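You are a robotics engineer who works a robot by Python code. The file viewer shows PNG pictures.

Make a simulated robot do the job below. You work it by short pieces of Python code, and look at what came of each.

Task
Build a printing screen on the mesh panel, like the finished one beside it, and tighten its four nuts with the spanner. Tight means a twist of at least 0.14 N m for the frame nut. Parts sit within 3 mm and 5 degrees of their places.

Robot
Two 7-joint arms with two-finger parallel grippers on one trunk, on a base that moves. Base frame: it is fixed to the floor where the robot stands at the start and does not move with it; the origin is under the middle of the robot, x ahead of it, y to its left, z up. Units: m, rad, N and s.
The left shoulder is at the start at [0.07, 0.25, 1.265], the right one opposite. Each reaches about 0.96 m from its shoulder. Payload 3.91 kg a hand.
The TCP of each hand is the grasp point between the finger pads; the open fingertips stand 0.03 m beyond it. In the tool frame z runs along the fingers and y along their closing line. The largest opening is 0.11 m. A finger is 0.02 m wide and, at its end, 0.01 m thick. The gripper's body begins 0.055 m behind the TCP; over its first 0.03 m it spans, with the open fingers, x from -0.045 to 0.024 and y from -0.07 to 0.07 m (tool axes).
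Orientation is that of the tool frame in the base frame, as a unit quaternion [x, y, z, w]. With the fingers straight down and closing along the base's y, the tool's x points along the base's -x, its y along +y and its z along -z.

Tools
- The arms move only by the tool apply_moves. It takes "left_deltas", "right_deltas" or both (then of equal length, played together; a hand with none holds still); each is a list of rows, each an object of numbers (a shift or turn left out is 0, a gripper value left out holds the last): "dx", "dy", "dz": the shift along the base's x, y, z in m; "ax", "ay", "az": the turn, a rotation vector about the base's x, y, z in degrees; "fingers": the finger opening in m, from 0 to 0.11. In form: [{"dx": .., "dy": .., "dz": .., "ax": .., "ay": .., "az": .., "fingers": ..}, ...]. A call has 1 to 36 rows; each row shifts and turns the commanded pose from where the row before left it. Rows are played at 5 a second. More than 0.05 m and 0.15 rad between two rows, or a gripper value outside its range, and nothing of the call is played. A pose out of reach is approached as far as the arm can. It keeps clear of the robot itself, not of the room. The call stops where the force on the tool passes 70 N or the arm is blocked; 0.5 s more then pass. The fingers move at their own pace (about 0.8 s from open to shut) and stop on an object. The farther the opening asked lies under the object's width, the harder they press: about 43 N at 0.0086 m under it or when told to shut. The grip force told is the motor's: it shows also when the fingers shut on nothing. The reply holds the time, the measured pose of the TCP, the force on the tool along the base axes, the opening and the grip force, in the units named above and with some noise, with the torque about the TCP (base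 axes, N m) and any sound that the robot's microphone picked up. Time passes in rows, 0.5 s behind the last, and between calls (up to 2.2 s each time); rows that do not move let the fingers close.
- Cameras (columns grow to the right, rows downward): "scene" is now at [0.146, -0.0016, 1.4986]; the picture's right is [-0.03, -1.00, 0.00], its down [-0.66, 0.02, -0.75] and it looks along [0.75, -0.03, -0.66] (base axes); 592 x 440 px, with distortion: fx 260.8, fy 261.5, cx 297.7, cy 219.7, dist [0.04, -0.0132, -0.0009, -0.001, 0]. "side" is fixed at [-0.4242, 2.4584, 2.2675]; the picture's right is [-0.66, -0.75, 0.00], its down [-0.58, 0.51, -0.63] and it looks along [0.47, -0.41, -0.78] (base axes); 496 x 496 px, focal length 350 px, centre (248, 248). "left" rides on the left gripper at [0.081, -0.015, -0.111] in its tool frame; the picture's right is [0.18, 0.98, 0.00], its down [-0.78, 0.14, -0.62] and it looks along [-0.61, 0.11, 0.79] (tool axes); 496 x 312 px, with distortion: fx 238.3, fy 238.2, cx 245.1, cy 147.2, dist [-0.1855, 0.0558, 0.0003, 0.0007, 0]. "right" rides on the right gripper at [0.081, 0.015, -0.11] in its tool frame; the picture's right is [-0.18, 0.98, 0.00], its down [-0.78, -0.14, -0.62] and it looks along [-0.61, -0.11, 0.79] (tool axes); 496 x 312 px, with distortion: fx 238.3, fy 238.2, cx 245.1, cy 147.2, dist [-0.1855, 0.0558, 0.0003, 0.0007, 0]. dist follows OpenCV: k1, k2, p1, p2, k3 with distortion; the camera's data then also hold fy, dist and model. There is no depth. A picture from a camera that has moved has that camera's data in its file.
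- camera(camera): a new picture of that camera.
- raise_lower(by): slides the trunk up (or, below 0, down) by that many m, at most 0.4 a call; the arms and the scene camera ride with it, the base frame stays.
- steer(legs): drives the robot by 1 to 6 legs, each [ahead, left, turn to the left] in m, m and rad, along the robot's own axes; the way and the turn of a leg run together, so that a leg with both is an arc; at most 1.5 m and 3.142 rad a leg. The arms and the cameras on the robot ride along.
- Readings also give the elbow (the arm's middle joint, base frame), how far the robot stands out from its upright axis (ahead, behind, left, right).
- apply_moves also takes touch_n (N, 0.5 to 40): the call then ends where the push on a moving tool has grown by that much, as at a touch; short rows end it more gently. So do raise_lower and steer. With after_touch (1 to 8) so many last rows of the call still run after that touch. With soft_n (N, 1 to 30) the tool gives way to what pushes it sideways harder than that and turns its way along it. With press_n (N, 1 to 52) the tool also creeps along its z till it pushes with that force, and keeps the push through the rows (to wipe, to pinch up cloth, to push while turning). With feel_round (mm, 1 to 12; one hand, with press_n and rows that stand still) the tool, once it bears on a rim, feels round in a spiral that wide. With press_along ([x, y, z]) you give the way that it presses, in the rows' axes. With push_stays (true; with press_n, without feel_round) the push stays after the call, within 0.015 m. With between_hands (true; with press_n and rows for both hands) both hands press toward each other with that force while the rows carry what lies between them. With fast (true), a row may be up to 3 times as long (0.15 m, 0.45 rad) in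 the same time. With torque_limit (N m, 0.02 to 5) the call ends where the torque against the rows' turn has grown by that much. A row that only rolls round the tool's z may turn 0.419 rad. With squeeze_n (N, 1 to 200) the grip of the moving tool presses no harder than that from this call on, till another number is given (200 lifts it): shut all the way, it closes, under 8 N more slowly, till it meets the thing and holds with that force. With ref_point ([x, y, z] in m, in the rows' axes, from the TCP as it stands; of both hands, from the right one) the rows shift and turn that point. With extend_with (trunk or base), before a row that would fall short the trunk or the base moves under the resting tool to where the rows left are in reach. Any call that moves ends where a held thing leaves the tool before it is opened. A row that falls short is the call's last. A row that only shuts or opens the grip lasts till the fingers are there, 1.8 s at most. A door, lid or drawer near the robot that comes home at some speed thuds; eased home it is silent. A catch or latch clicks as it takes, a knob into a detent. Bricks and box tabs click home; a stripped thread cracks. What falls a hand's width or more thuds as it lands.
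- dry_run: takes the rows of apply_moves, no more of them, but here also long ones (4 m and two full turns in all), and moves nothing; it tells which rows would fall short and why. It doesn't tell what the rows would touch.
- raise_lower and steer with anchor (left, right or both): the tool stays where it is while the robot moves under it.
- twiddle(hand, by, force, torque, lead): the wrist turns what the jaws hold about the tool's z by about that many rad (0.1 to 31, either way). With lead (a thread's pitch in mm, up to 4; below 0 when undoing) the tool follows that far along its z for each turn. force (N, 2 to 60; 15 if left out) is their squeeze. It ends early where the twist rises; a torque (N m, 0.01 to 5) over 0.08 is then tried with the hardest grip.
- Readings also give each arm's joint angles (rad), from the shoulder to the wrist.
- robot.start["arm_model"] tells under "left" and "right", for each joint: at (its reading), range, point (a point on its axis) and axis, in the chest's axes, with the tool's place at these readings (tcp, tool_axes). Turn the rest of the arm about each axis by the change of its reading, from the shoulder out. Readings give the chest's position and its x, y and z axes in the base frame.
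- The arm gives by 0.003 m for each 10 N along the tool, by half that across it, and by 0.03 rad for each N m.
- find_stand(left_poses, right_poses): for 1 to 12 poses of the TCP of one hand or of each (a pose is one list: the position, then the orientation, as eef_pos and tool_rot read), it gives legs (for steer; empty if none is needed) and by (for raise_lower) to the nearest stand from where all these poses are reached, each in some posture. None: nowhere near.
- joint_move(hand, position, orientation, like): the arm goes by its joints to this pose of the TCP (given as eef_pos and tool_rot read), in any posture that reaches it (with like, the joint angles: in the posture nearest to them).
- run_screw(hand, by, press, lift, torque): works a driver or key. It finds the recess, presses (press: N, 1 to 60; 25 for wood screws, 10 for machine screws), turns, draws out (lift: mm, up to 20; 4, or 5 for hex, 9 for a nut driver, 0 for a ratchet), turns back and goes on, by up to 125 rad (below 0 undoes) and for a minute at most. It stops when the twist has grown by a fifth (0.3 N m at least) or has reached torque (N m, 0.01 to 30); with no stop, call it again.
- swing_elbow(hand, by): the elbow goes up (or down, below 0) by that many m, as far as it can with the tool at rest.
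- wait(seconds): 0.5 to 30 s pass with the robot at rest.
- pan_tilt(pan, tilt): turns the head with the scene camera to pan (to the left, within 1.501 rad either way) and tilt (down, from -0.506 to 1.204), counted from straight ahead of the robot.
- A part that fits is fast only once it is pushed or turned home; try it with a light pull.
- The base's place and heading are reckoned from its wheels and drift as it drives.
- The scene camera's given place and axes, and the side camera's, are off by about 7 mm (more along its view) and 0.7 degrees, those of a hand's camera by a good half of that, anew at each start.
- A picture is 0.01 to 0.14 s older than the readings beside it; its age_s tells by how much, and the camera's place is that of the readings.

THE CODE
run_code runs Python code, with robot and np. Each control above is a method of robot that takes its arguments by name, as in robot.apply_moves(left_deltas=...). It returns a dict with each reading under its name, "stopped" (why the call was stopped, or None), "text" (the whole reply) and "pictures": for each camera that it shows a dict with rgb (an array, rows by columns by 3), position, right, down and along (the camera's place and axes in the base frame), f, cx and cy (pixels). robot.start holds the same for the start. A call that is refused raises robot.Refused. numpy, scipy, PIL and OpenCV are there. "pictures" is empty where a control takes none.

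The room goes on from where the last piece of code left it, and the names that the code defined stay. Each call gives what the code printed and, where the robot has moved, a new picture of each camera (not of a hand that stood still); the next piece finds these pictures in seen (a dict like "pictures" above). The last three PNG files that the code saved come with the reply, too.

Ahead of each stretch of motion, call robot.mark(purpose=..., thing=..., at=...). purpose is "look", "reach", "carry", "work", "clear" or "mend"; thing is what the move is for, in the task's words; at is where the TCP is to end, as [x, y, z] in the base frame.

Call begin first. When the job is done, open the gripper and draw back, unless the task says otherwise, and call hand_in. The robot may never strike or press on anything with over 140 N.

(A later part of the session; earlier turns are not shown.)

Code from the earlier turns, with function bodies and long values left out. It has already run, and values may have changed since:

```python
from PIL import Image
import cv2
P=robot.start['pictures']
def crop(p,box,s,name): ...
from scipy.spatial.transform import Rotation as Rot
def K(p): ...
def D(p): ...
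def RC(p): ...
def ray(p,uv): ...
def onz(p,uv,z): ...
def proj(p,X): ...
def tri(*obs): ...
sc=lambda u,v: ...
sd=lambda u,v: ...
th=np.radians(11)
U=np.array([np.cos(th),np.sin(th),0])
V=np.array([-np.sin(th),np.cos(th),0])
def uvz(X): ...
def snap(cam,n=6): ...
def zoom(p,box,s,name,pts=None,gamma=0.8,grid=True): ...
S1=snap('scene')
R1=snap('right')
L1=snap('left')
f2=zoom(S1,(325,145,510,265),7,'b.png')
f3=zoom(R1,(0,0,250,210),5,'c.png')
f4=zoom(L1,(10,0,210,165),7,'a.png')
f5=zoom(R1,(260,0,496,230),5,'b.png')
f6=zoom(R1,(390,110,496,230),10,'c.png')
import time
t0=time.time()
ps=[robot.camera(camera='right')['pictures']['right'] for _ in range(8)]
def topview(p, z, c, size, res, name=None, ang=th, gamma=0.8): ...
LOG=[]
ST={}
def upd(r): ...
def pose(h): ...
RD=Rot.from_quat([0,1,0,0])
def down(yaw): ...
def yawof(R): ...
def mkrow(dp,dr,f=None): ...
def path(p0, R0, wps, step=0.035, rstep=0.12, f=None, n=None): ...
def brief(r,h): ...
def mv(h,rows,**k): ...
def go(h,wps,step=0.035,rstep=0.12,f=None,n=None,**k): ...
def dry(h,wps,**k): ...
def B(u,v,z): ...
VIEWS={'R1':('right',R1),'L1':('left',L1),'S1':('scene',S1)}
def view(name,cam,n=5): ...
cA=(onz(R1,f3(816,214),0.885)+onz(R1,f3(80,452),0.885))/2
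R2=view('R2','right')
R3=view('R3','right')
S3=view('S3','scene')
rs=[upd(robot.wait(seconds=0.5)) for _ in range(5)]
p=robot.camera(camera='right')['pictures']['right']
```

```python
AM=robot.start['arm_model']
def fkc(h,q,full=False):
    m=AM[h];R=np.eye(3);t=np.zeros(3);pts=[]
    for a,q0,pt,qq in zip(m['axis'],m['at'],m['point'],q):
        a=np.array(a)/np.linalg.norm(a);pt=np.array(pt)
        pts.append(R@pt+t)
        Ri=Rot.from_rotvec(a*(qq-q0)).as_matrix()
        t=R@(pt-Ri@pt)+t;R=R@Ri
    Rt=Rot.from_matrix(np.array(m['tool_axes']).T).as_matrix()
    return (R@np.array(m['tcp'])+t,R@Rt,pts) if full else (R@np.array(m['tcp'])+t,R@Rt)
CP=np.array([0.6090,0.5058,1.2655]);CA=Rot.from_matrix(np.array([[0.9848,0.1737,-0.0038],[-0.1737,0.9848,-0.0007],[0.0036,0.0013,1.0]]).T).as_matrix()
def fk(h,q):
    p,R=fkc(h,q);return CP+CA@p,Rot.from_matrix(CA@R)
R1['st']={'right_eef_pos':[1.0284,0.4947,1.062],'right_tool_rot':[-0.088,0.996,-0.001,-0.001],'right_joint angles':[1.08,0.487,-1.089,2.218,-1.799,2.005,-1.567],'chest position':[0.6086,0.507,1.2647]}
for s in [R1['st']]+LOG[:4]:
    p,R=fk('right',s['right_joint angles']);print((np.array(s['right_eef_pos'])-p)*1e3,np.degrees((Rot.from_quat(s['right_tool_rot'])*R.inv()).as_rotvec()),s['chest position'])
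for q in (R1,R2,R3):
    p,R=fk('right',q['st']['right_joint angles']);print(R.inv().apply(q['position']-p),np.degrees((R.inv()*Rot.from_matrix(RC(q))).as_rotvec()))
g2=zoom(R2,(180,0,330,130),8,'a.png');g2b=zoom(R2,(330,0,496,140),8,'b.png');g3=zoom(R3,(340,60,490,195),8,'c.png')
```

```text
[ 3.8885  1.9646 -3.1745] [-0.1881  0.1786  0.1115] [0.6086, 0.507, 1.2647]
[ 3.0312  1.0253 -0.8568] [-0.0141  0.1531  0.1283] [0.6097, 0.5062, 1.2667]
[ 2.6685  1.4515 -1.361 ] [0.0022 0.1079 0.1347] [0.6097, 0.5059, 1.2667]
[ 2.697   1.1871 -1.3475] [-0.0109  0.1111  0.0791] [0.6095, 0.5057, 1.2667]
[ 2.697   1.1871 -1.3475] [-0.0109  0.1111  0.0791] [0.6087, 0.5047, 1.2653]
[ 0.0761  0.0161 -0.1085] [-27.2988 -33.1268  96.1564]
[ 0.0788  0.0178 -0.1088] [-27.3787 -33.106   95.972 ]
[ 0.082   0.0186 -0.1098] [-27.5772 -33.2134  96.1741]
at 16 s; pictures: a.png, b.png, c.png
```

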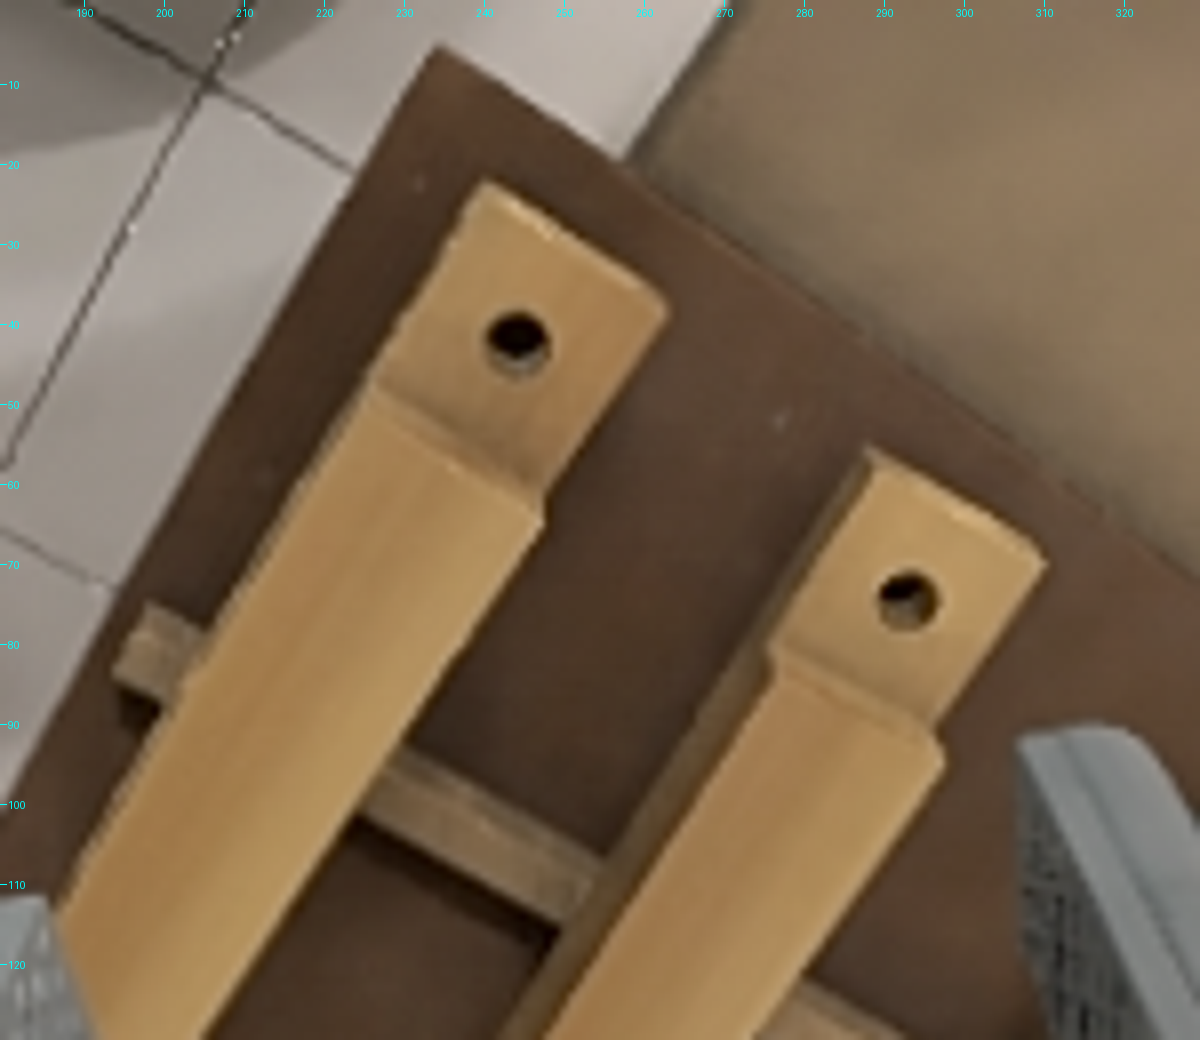

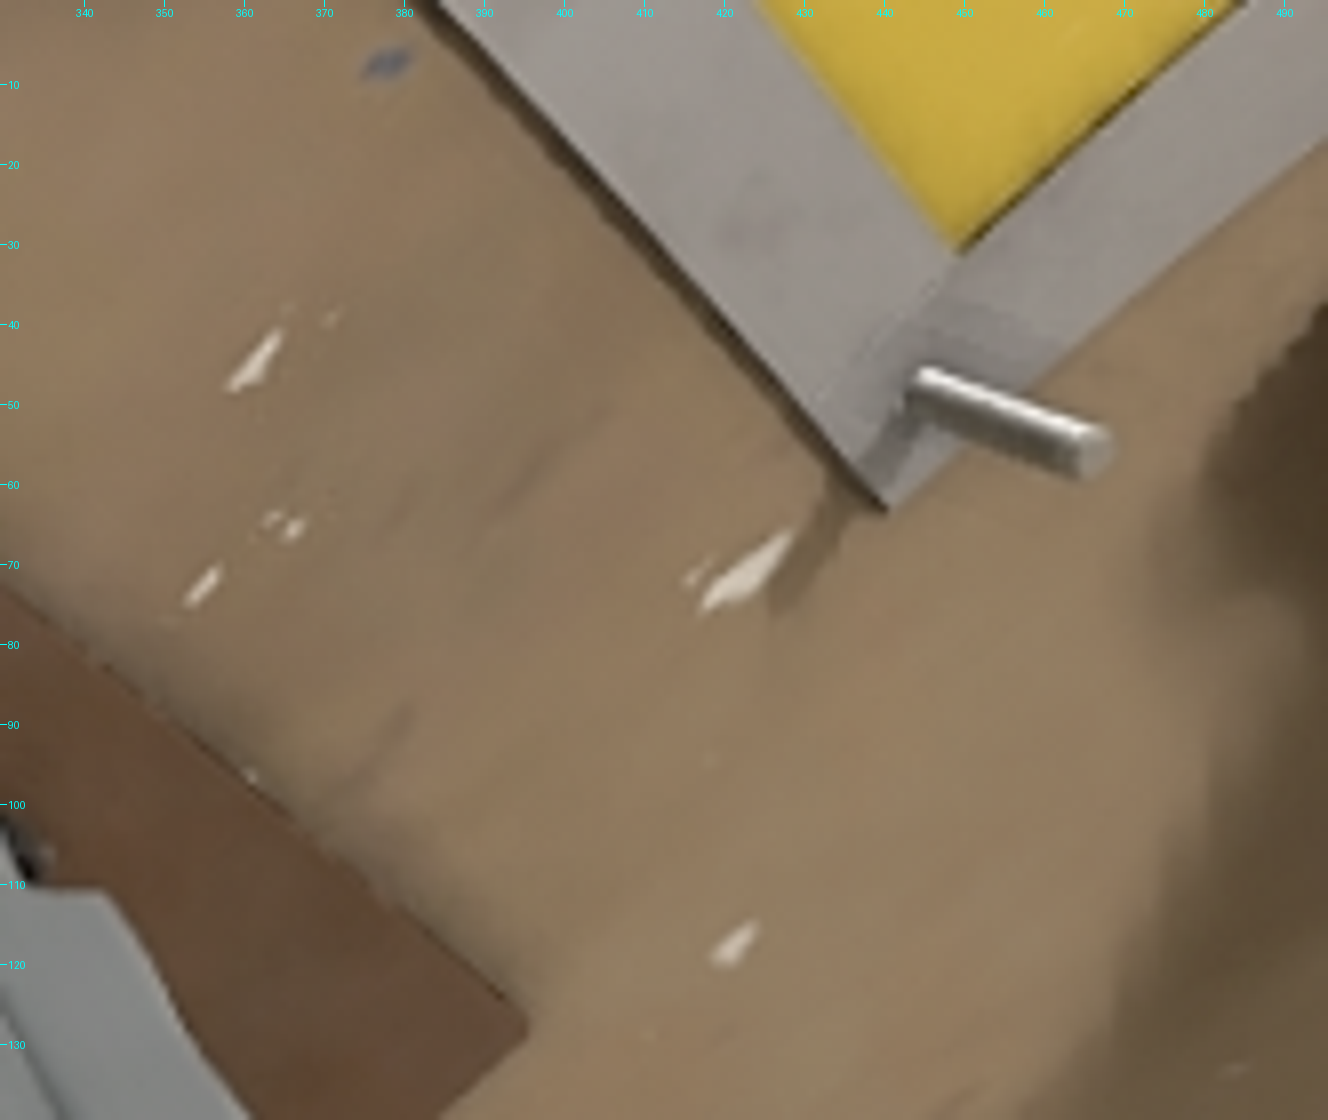

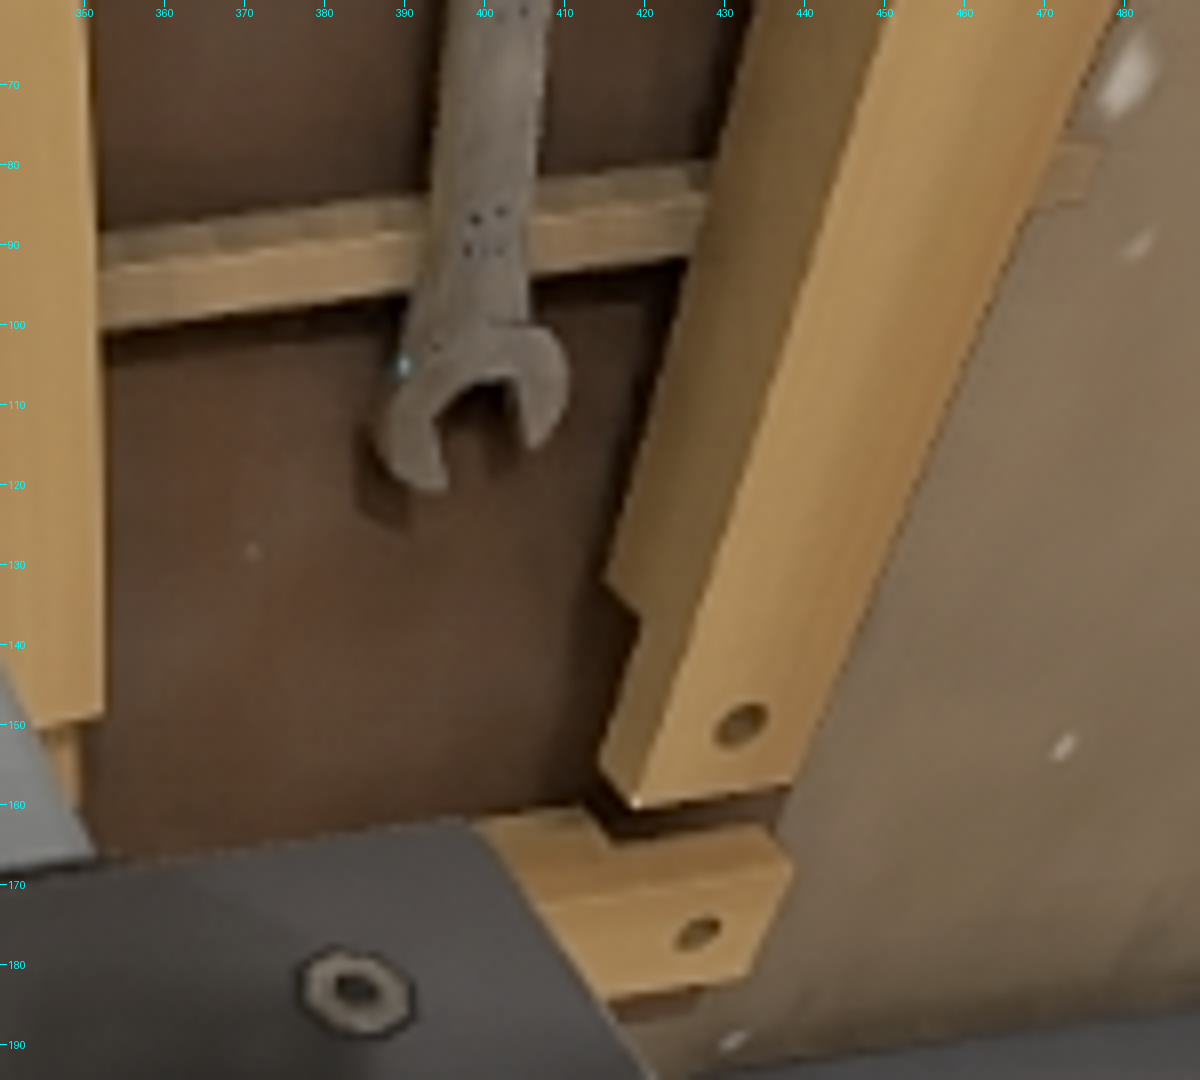

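```python
from scipy.optimize import least_squares
def orth(M):
    u,s,vt=np.linalg.svd(M);return u@vt
# nominal mounts: mean of camera pose in tool frame
MOUNT={}
def rel(p,h,s):
    Rt=Rot.from_quat(s[h+'_tool_rot']);return Rt.inv().apply(p['position']-np.array(s[h+'_eef_pos'])),Rt.inv()*Rot.from_matrix(RC(p))
L1['st']={'left_eef_pos':[1.1337,0.9925,1.145],'left_tool_rot':[-0.087,0.996,-0.002,-0.0005]}
rr=[rel(q,'right',q['st']) for q in (R1,R2,R3)]+[rel(P['right'],'right',robot.start)]
MOUNT['right']=(np.array([0.081,0.015,-0.1103]),Rot.concatenate([a[1] for a in rr]).mean())
print([a[0] for a in rr],MOUNT['right'][1].as_matrix().T)
rr=[rel(L1,'left',L1['st']),rel(P['left'],'left',robot.start)]
MOUNT['left']=(np.array([0.081,-0.015,-0.1108]),Rot.concatenate([a[1] for a in rr]).mean())
print([a[0] for a in rr],MOUNT['left'][1].as_matrix().T)
def toolprior(name):
    h,p=VIEWS[name];s=p['st'];t,Rm=MOUNT[h]
    Ra=Rot.from_quat(s[h+'_tool_rot']);Rb=Rot.from_matrix(RC(p))*Rm.inv();R=Rot.concatenate([Ra,Rb]).mean()
    return (np.array(s[h+'_eef_pos'])+p['position']-R.apply(t))/2,R
sA=zoom(S3,(165,110,340,270),7,'a.png');sB=zoom(S3,(320,110,510,270),7,'b.png');rA=zoom(R1,(150,70,320,190),8,'c.png')
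```

```text
[array([ 0.0807,  0.0147, -0.1115]), array([ 0.0809,  0.0152, -0.1095]), array([ 0.0811,  0.0157, -0.1111]), array([ 0.0809,  0.0139, -0.1111])] [[-0.1798  0.9837  0.0006]
 [-0.7752 -0.1413 -0.6157]
 [-0.6056 -0.1111  0.788 ]]
[array([ 0.0825, -0.0162, -0.1098]), array([ 0.0798, -0.015 , -0.1123])] [[ 0.1786  0.9839 -0.0025]
 [-0.776   0.1393 -0.6152]
 [-0.6049  0.1119  0.7884]]
at 16 s; pictures: a.png, b.png, c.png
```

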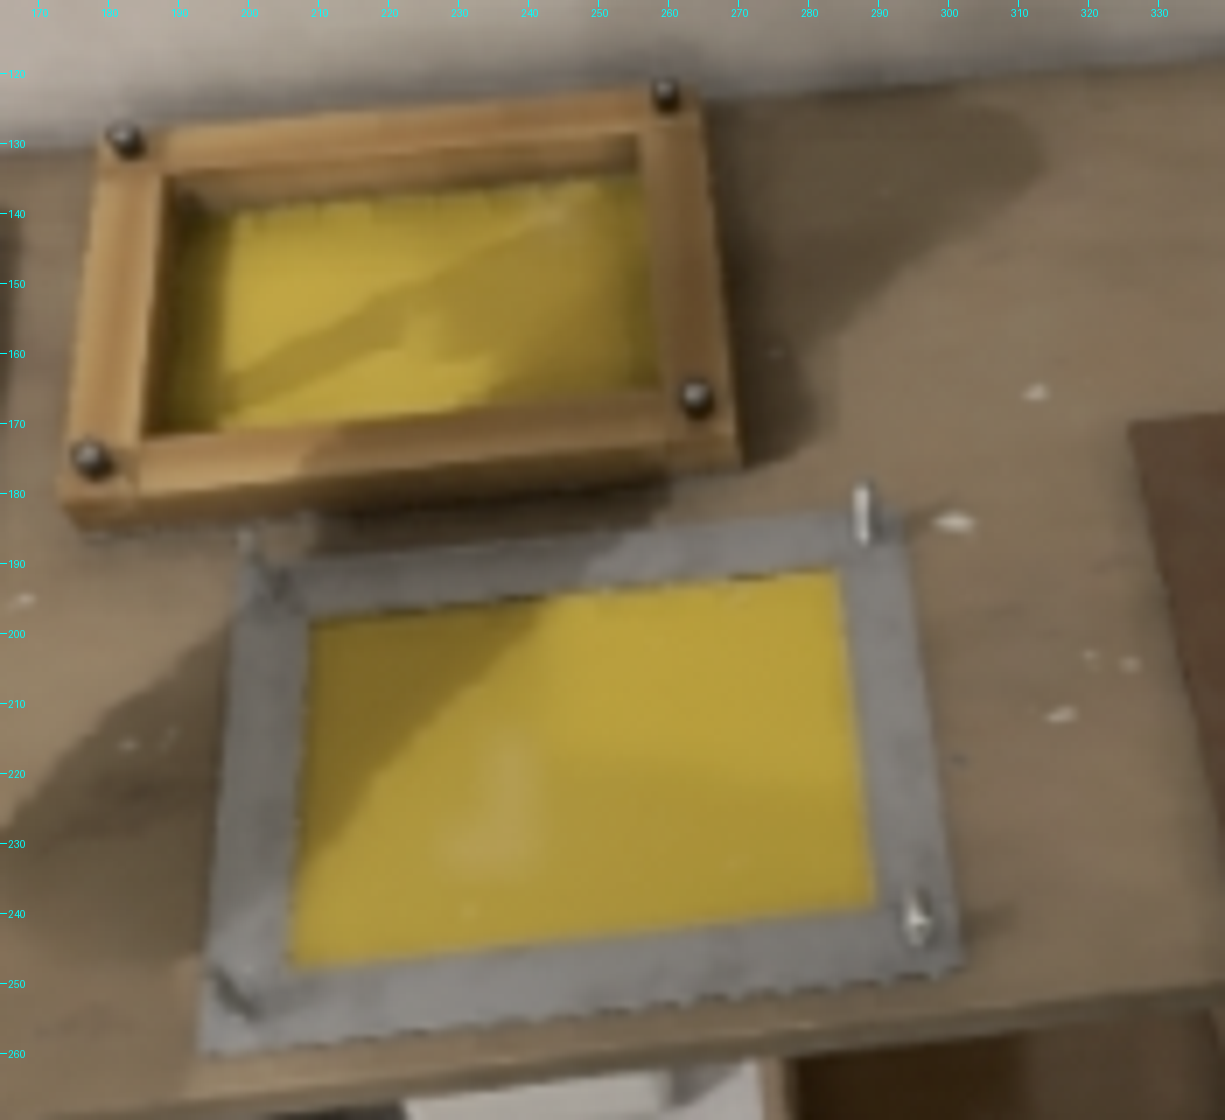

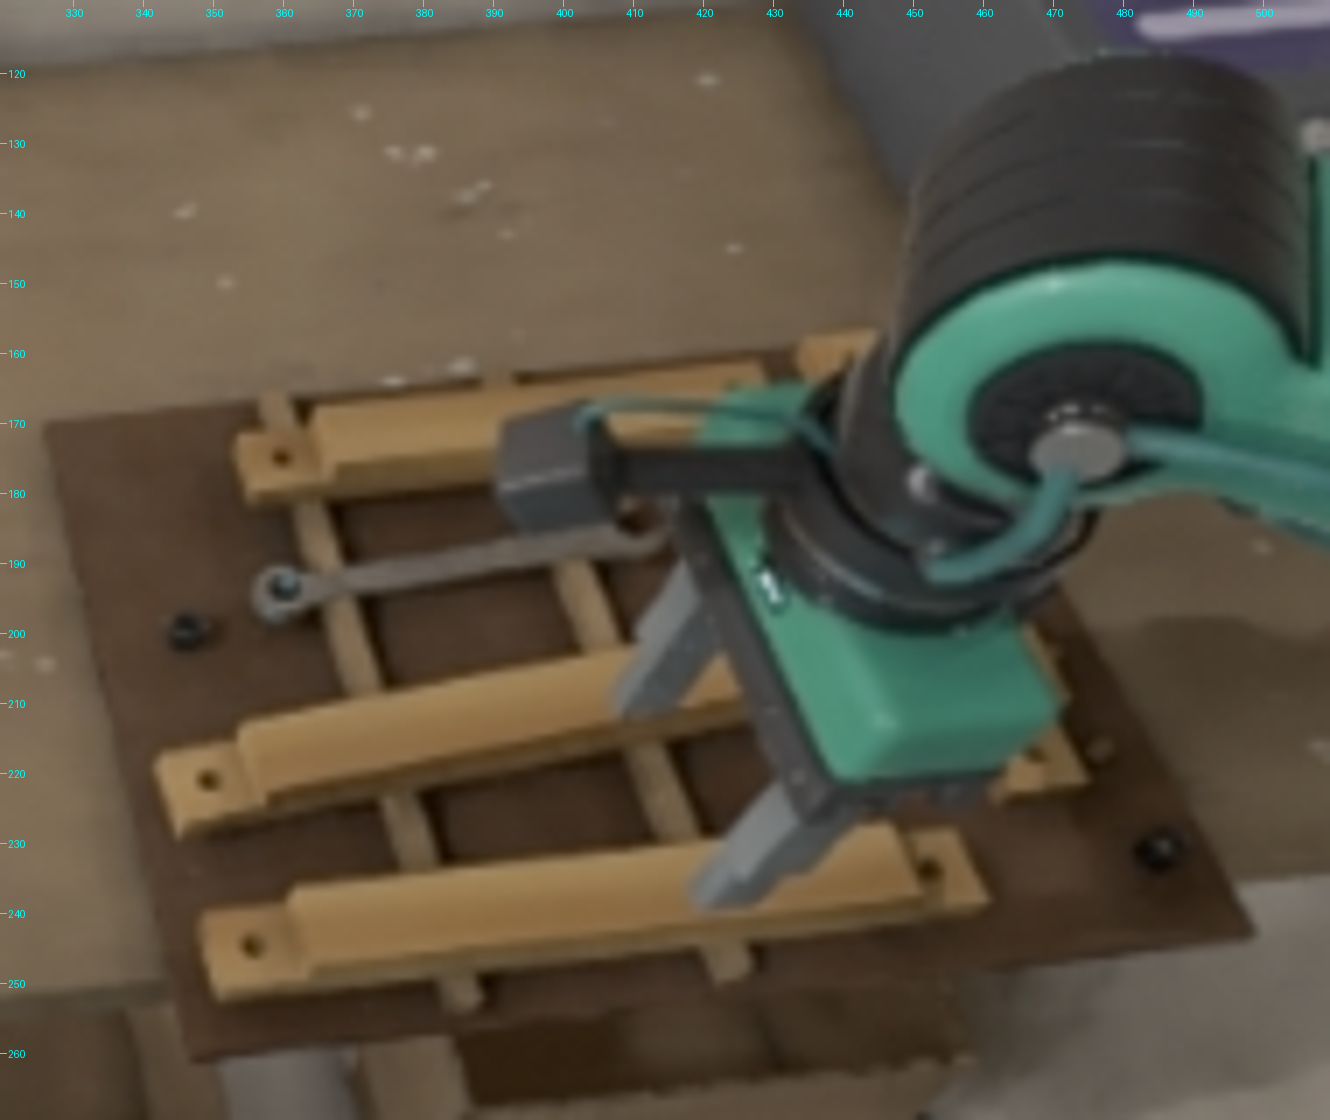

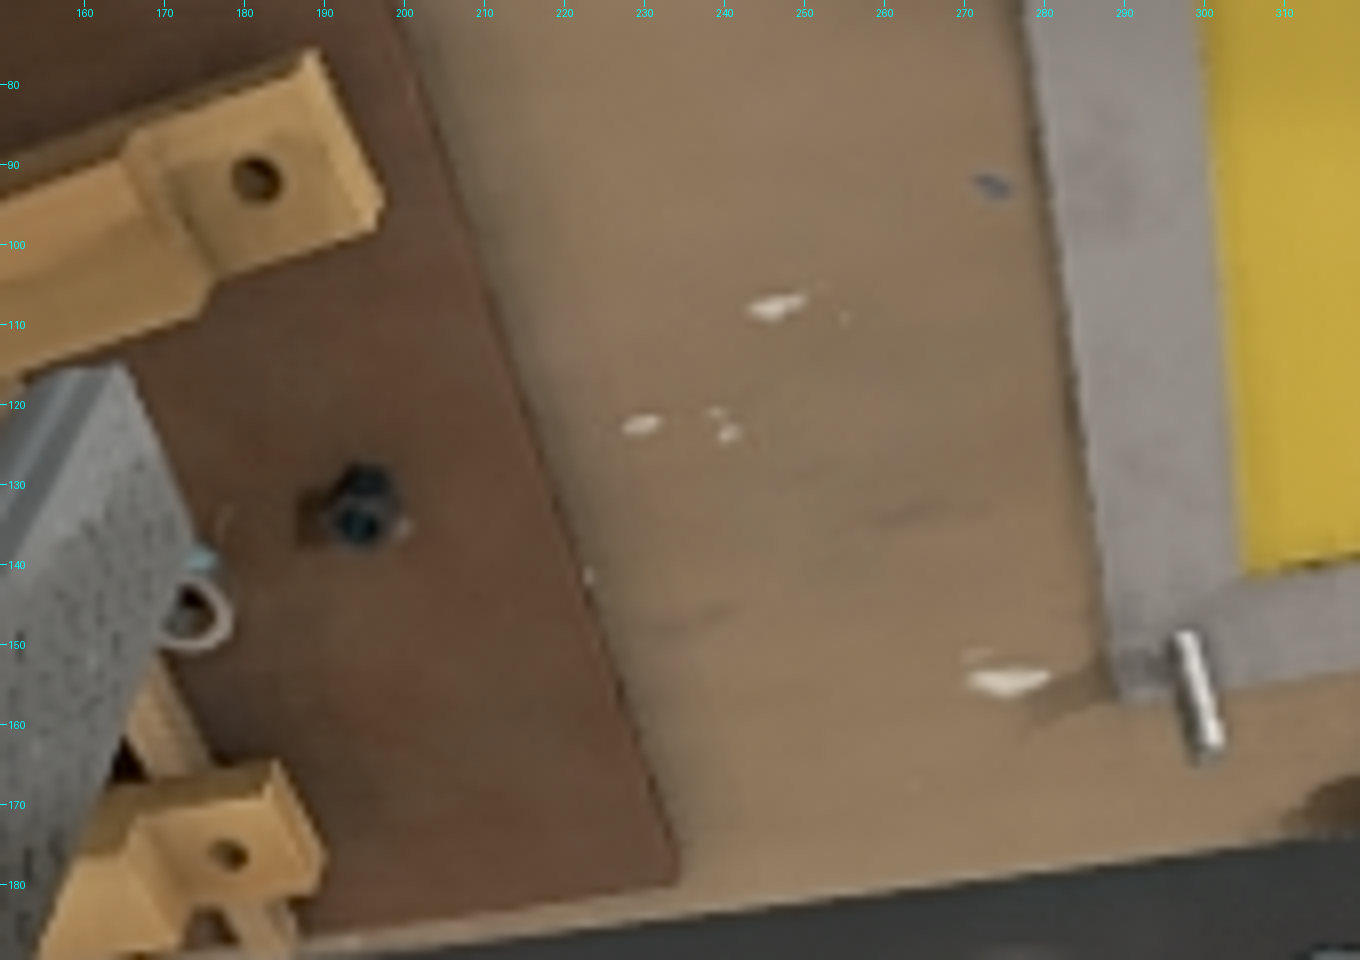

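```python
z3=lambda x,y:(x/3-.5,y/3-.5)
OB={ # name:(zgroup,{view:uv})
'sp_blue':('b',{'R1':rA(992,186),'R2':g2b(386,64),'S3':sA(958,760)}),
'sp1':('b',{'R1':rA(775,306),'R2':g2b(256,364),'S3':sA(1062,715)}),
'sp2':('b',{'R1':rA(642,424),'R2':g2b(204,586),'S3':sA(1130,664)}),
'sp3':('b',{'R1':rA(728,433),'R2':g2b(293,529),'S3':sA(1091,657)}),
'sp4':('b',{'R1':rA(1007,680),'R2':g2b(746,572),'S3':sA(954,522)}),
'sp5':('b',{'R2':g2b(734,945),'S3':sA(1036,392)}),
'sp6':('b',{'R3':g3(1064,746),'S3':sB(734,248)}),
'sp7':('b',{'R3':g3(1127,76),'S3':sB(461,366)}),
'sp8':('b',{'R1':f5(1127,613),'S3':sA(21,600),'L1':f4(1363,185)}),
'tray_nl':('tr',{'R1':f3(902,50),'R2':g2(438,43),'S3':sB(193,1060)}),
'tray_fl':('tr',{'R1':rA(680,883),'R2':g2b(529,1030),'S3':sB(42,424)}),
'in_fr':('p',{'R1':rA(1245,578),'R2':g2b(957,256),'S3':sA(838,568)}),
'out_fr':('p',{'R1':rA(1120,703),'R2':g2b(890,511),'S3':sA(902,513)}),
'in_nr':('p',{'R1':f5(188,241),'S3':sA(878,906)}),
'in_nl':('p',{'R1':f5(975,124),'S3':sA(291,970)}),
'in_fl':('p',{'R1':f5(843,613),'S3':sA(308,618),'L1':f4(862,20)}),
'out_nr':('p',{'R1':f5(62,147),'S3':sA(965,967)}),
'out_fl':('p',{'S3':sA(241,562),'L1':f4(995,168)}),
'st_fr':('s',{'R1':rA(1206,748),'R2':g2b(1094,453),'S3':sA(863,488)}),
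'st_fl':('s',{'R1':f5(926,698),'S3':sA(246,540),'L1':f4(866,120)}),
'st_nr':('s',{'R1':f5(146,230),'S3':sA(916,903)}),
'A_l':('t',{'R1':f3(816,214),'R2':g2(518,344),'S3':sB(252,946)}),
'B_l':('t',{'R1':rA(257,180),'R2':g2(908,601),'S3':sB(208,781)}),
'D_l':('t',{'R1':rA(229,855),'S3':sB(281,457)}),
'A_r':('t',{'R3':z3(800,494),'S3':sB(929,870)}),
'C_n':('t',{'R1':f3(73,607),'S1':f2(1000,508)}),
'D_r':('T',{'R1':f3(455,966),'R3':g3(741,725)}),
'C_f':('T',{'R1':f3(380,992),'R3':g3(698,932)}),
'A_top_fl':('T',{'R1':f3(770,299),'R2':g2(545,524),'S3':sB(290,887)}),
'B_top_fl':('T',{'R1':rA(198,316),'R2':g2(947,765),'S3':sB(238,724)}),
'A_top_fr':('T',{'R1':f3(125,502),'R3':z3(834,485),'S1':f2(859,577)}),
'B_top_fr':('T',{'R1':f3(320,738),'R3':g3(104,714),'S1':f2(754,370)}),
'jaw_n':('sp',{'R1':f3(482,823),'R3':g3(446,490),'S1':f2(634,292)}),
'jaw_f':('sp',{'R1':f3(517,851),'R3':g3(529,449),'S1':f2(603,259)}),
'm_nl':('m',{'S3':sA(90,455),'R1':f6(820,468),'L1':f4(1168,388)}),
'm_fl':('m',{'S3':sA(124,134),'R1':f6(500,1073),'L1':f4(1183,1050)}),
'm_nr':('m',{'S3':sA(695,394),'L1':f4(145,306)}),
'm_fr':('m',{'S3':sA(665,92),'L1':f4(383,957)}),
}
ZG={'b':.86,'tr':.864,'p':.862,'s':.9,'t':.885,'T':.897,'sp':.88,'m':.9}
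def mkcam(p,pos,Rm):
    q=dict(p);q['position']=pos;q['right'],q['down'],q['along']=Rm.T;return q
def projf(p,pos,Rm,X):
    c=(X-pos)@Rm;x=c[:,0]/c[:,2];y=c[:,1]/c[:,2];k1,k2,p1,p2,k3=D(p);r2=x*x+y*y;g=1+k1*r2+k2*r2*r2
    return np.c_[p['f']*(x*g+2*p1*x*y+p2*(r2+2*x*x))+p['cx'],p.get('fy',p['f'])*(y*g+p1*(r2+2*y*y)+2*p2*x*y)+p['cy']]
def BA(OB,verbose=True,sig=0.35,extra=None):
    vs=sorted({v for g,o in OB.values() for v in o});names=list(OB);gs=sorted({g for g,o in OB.values() if g})
    tp={v:toolprior(v) for v in vs if VIEWS[v][0]!='scene'}
    x0=[0]*18+[0]*(6*len(vs))+[ZG[g] for g in gs];i0=len(x0)
    for n in names:
        g,o=OB[n];v=list(o)[0];X=onz(VIEWS[v][1],o[v],ZG.get(g,0.88));x0+=list(X)
    x0=np.array(x0,float);mi={'right':0,'left':6,'scene':12}
    idx={v:[i for i,n in enumerate(names) if v in OB[n][1]] for v in vs};uv={v:np.array([OB[names[i]][1][v] for i in idx[v]]) for v in vs}
    def cam(x,v):
        h,p=VIEWS[v];m=x[mi[h]:mi[h]+6];d=x[18+6*vs.index(v):][:6]
        if h=='scene':
            return S3['position']+m[:3]+d[:3],Rot.from_rotvec(m[3:]+d[3:]).as_matrix()@RC(S3)
        t,R=tp[v];t=t+d[:3];R=Rot.from_rotvec(d[3:])*R
        return t+R.apply(MOUNT[h][0]+m[:3]),(R*Rot.from_rotvec(m[3:])*MOUNT[h][1]).as_matrix()
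    def res(x,sep=False):
        X=x[i0:].reshape(-1,3);out=[];ee={}
        for v in vs:
            e=projf(VIEWS[v][1],*cam(x,v),X[idx[v]])-uv[v];ee[v]=e;e=e.ravel()/sig;out.append(np.sign(e)*np.sqrt(8*(np.sqrt(1+e*e/4)-1)))
            d=x[18+6*vs.index(v):][:6];out.append(d/(np.r_[[.0002]*3,[.0006]*3] if VIEWS[v][0]=='scene' else np.r_[[.0006]*3,[.0013]*3]))
        out+=[x[0:3]/.0025,x[3:6]/.005,x[6:9]/.0025,x[9:12]/.005,x[12:15]/.006,x[15:18]/.009]
        out.append(np.array([(X[i,2]-x[18+6*len(vs)+gs.index(OB[n][0])])/.0002 for i,n in enumerate(names) if OB[n][0]]))
        if extra: out.append(extra(dict(zip(names,X)),x))
        return ee if sep else np.concatenate(out)
    s=least_squares(res,x0,x_scale=1e-3);x=s.x;cov=np.linalg.inv(s.jac.T@s.jac);sd_=np.sqrt(np.diag(cov))
    X=dict(zip(names,x[i0:].reshape(-1,3)));SD=dict(zip(names,sd_[i0:].reshape(-1,3)))
    if verbose:
        print('cost',2*s.cost,'n',len(s.fun)-len(x))
        for h,i in mi.items(): print(h,x[i:i+3]*1e3,np.degrees(x[i+3:i+6]),'sd',sd_[i:i+3]*1e3,np.degrees(sd_[i+3:i+6]))
        print({g:round(x[18+6*len(vs)+i],4) for i,g in enumerate(gs)})
        ee=res(x,True)
        for v in vs: print(v,'rms %.2f'%np.sqrt((ee[v]**2).mean()),x[18+6*vs.index(v):][:3]*1e3,np.degrees(x[21+6*vs.index(v):][:3]),[(names[i],e.round(1)) for i,e in zip(idx[v],ee[v]) if np.abs(e).max()>0.8])
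    return X,SD,{v:mkcam(VIEWS[v][1],*cam(x,v)) for v in vs},{h:x[i:i+6] for h,i in mi.items()}
X,SD,CAM,MC=BA(OB)
for n in X: print(n,X[n],uvz(X[n]),(SD[n]*1e3).round(1))
def seg(a,b):
    d=X[a]-X[b];print(a,b,'%.4f'%np.linalg.norm(d[:2]),'%.2f'%np.degrees(np.arctan2(d[1],d[0])))
for a,b in [('in_nl','in_nr'),('in_fl','in_fr'),('in_fl','in_nl'),('in_fr','in_nr'),('st_fl','st_fr'),('st_fr','st_nr'),('A_l','A_r'),('D_l','D_r'),('C_f','C_n'),('A_top_fl','A_top_fr'),('B_top_fl','B_top_fr'),('m_nl','m_nr'),('m_fl','m_nl'),('jaw_f','jaw_n')]: seg(a,b)
```

```text
cost 114.66457735245417 n 114
right [-0.5487  0.1501  0.5566] [ 0.3002 -0.1518  0.1682] sd [0.9568 0.9851 1.9821] [0.1003 0.1436 0.1803]
left [-0.4871 -0.4407 -0.1004] [-0.0578 -0.0096 -0.1905] sd [1.9079 2.2515 2.0525] [0.2215 0.2282 0.2022]
scene [-2.7454 -4.0712  2.4429] [-0.0171  0.5377  0.3192] sd [2.1222 2.3936 2.6846] [0.1588 0.1785 0.1813]
{'T': np.float64(0.8949), 'b': np.float64(0.8518), 'm': np.float64(0.8891), 'p': np.float64(0.8543), 's': np.float64(0.8876), 'sp': np.float64(0.878), 't': np.float64(0.8807), 'tr': np.float64(0.8538)}
L1 rms 0.18 [ 0.032  -0.0201  0.0058] [0.0045 0.0012 0.0135] []
R1 rms 0.25 [ 0.0897 -0.1314  0.154 ] [-0.0327 -0.001  -0.0189] []
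R2 rms 0.22 [ 0.0408  0.3643 -0.299 ] [-0.0007 -0.0097 -0.0034] []
R3 rms 0.20 [-0.135  -0.172   0.1147] [-0.0048 -0.0078  0.0107] []
S1 rms 0.53 [ 0.0457  0.0632 -0.0083] [ 0.0227 -0.0146  0.0216] [('C_n', array([-1. , -0.2])), ('jaw_n', array([-0.3, -1.1]))]
S3 rms 0.30 [-0.0488 -0.0677  0.0111] [-0.0227  0.017  -0.0201] [('st_nr', array([ 0.2, -1.1]))]
sp_blue [1.0971 0.5334 0.8518] [1.1787 0.3142 0.8518] [1.3 1.1 2.9]
sp1 [1.1222 0.4936 0.8518] [1.1957 0.2704 0.8518] [1.4 1.  2.9]
sp2 [1.1485 0.467  0.8518] [1.2166 0.2393 0.8518] [1.6 1.1 2.9]
sp3 [1.1506 0.4839 0.8519] [1.2218 0.2555 0.8519] [1.6 1.1 2.9]
sp4 [1.2146 0.5443 0.8519] [1.2961 0.3025 0.8519] [2.  1.3 2.9]
sp5 [1.2902 0.5131 0.8518] [1.3644 0.2575 0.8518] [2.4 1.5 2.9]
sp6 [1.4061 0.1516 0.8518] [ 1.4092 -0.1195  0.8518] [3.3 2.6 2.9]
sp7 [1.3237 0.2843 0.8518] [1.3536 0.0265 0.8518] [2.6 1.7 2.9]
sp8 [1.1424 0.9259 0.8519] [1.2981 0.6909 0.8519] [2.2 2.6 2.9]
tray_nl [0.9799 0.4115 0.8538] [1.0404 0.217  0.8538] [0.8 0.9 3.4]
tray_fl [1.2755 0.4706 0.8538] [1.3418 0.2186 0.8538] [3.  1.4 3.4]
in_fr [1.1849 0.5915 0.8543] [1.276  0.3545 0.8543] [1.8 1.3 2.8]
out_fr [1.2194 0.5685 0.8543] [1.3055 0.3254 0.8543] [2.  1.3 2.8]
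in_nr [1.0299 0.5606 0.8543] [1.118  0.3538 0.8543] [1.1 1.1 2.8]
in_nl [0.987  0.7735 0.8543] [1.1164 0.571  0.8543] [1.4 1.9 2.8]
in_fl [1.1418 0.8067 0.8543] [1.2747 0.574  0.8543] [2.  2.1 2.8]
out_nr [1.0065 0.5262 0.8543] [1.0884 0.3245 0.8543] [1.  1.  2.8]
out_fl [1.1655 0.8421 0.8543] [1.3047 0.6043 0.8543] [2.2 2.2 2.8]
st_fr [1.2042 0.5814 0.8876] [1.293  0.341  0.8876] [1.9 1.3 2.7]
st_fl [1.1542 0.8236 0.8876] [1.2901 0.5882 0.8876] [2.  2.1 2.7]
st_nr [1.0187 0.5438 0.8876] [1.1037 0.3395 0.8876] [1.1 1.  2.7]
A_l [1.0138 0.3929 0.8807] [1.0701 0.1923 0.8807] [0.9 0.9 2.9]
B_l [1.081  0.407  0.8807] [1.1388 0.1933 0.8807] [1.3 1.  2.9]
D_l [1.2408 0.3731 0.8807] [1.2892 0.1295 0.8807] [2.3 1.5 2.9]
A_r [1.0638 0.1483 0.8807] [ 1.0725 -0.0574  0.8807] [1.4 2.1 2.9]
C_n [1.119  0.1024 0.8806] [ 1.118  -0.113   0.8806] [1.8 2.6 2.9]
D_r [1.2775 0.1887 0.8949] [ 1.29   -0.0585  0.8949] [2.7 2.2 2.8]
C_f [1.2959 0.1421 0.8949] [ 1.2992 -0.1077  0.8949] [2.9 2.6 2.8]
A_top_fl [1.0308 0.3815 0.8949] [1.0847 0.1778 0.8949] [1.  0.9 2.8]
B_top_fl [1.0989 0.397  0.8949] [1.1545 0.18   0.8949] [1.4 1.  2.8]
A_top_fr [1.0751 0.1661 0.895 ] [ 1.087  -0.0421  0.895 ] [1.4 2.  2.8]
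B_top_fr [1.1641 0.1879 0.8949] [ 1.1786 -0.0377  0.8949] [1.9 2.  2.8]
jaw_n [1.217  0.2195 0.878 ] [ 1.2365 -0.0167  0.878 ] [2.7 2.2 3.5]
jaw_f [1.2292 0.2281 0.878 ] [ 1.2502 -0.0107  0.878 ] [2.8 2.2 3.5]
m_nl [1.1909 0.8992 0.8891] [1.3406 0.6554 0.8891] [2.3 2.5 2.8]
m_fl [1.3757 0.9402 0.8891] [1.5298 0.6604 0.8891] [3.5 2.9 2.8]
m_nr [1.2444 0.6564 0.8891] [1.3468 0.4069 0.8891] [2.4 1.8 2.8]
m_fr [1.4286 0.6972 0.8891] [1.5354 0.4118 0.8891] [3.6 2.2 2.8]
in_nl in_nr 0.2172 101.41
in_fl in_fr 0.2195 101.33
in_fl in_nl 0.1583 12.11
in_fr in_nr 0.1580 11.27
st_fl st_fr 0.2473 101.67
st_fr st_nr 0.1893 11.45
A_l A_r 0.2497 101.54
D_l D_r 0.1880 101.26
C_f C_n 0.1813 12.66
A_top_fl A_top_fr 0.2199 101.61
B_top_fl B_top_fr 0.2191 107.31
m_nl m_nr 0.2486 102.42
m_fl m_nl 0.1892 12.50
jaw_f jaw_n 0.0149 34.89
at 16 s; pictures: none, as the robot has not moved
```

```python
def tile(items,name,cols=3):
    ims=[]
    for p,box,s in items:
        zoom(p,box,s,'/tmp/t.png');ims.append(Image.open('/tmp/t.png').copy())
    w=max(i.width for i in ims);h=max(i.height for i in ims);rows=(len(ims)+cols-1)//cols
    o=Image.new('RGB',(w*cols,h*rows))
    for k,i in enumerate(ims): o.paste(i,(k%cols*w,k//cols*h))
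    o.save(name)
    def f(x,y):
        k=int(y//h)*cols+int(x//w);p,box,s=items[k];return ((x%w)/s-.5+box[0],(y%h)/s-.5+box[1])
    return f
tf=tile([(R1,(140,105,185,150),10),(R2,(160,105,205,150),10),(R3,(175,100,220,145),10),(R1,(320,80,365,125),10),(R2,(298,82,343,127),10),(R3,(282,85,327,130),10)],'a.png')
ims=[topview(CAM['R2'],0.8807,X['A_l'],(0.05,0.05),0.0001)[0],topview(CAM['R1'],0.8807,X['A_l'],(0.05,0.05),0.0001)[0],topview(CAM['R2'],0.8807,X['B_l'],(0.05,0.05),0.0001)[0],topview(CAM['R2'],0.8876,X['st_fr'],(0.05,0.05),0.0001)[0],topview(CAM['R1'],0.8876,X['st_nr'],(0.05,0.05),0.0001)[0],topview(CAM['L1'],0.8876,X['m_nl'],(0.05,0.05),0.0001)[0]]
Image.fromarray((255*(np.vstack([np.hstack(ims[:3]),np.hstack(ims[3:])])/255)**0.8).astype(np.uint8)).save('b.png')
for w in (0.11,0.08,0.06):
    Xt=np.array([[0.01,-w/2,0.03],[-0.01,-w/2,0.03],[0.01,w/2,0.03],[-0.01,w/2,0.03]]);m=MC['right']
    print(w,projf(R1,MOUNT['right'][0]+m[:3],(Rot.from_rotvec(m[3:])*MOUNT['right'][1]).as_matrix(),Xt).round(1).tolist())
```

```text
0.11 [[165.1, 115.3], [175.1, 138.2], [327.3, 88.8], [327.0, 115.2]]
0.08 [[185.3, 111.5], [194.1, 135.1], [304.4, 92.0], [305.6, 118.2]]
0.06 [[199.2, 109.0], [207.3, 133.1], [289.0, 94.3], [291.3, 120.3]]
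at 16 s; pictures: t.png, a.png, b.png
```

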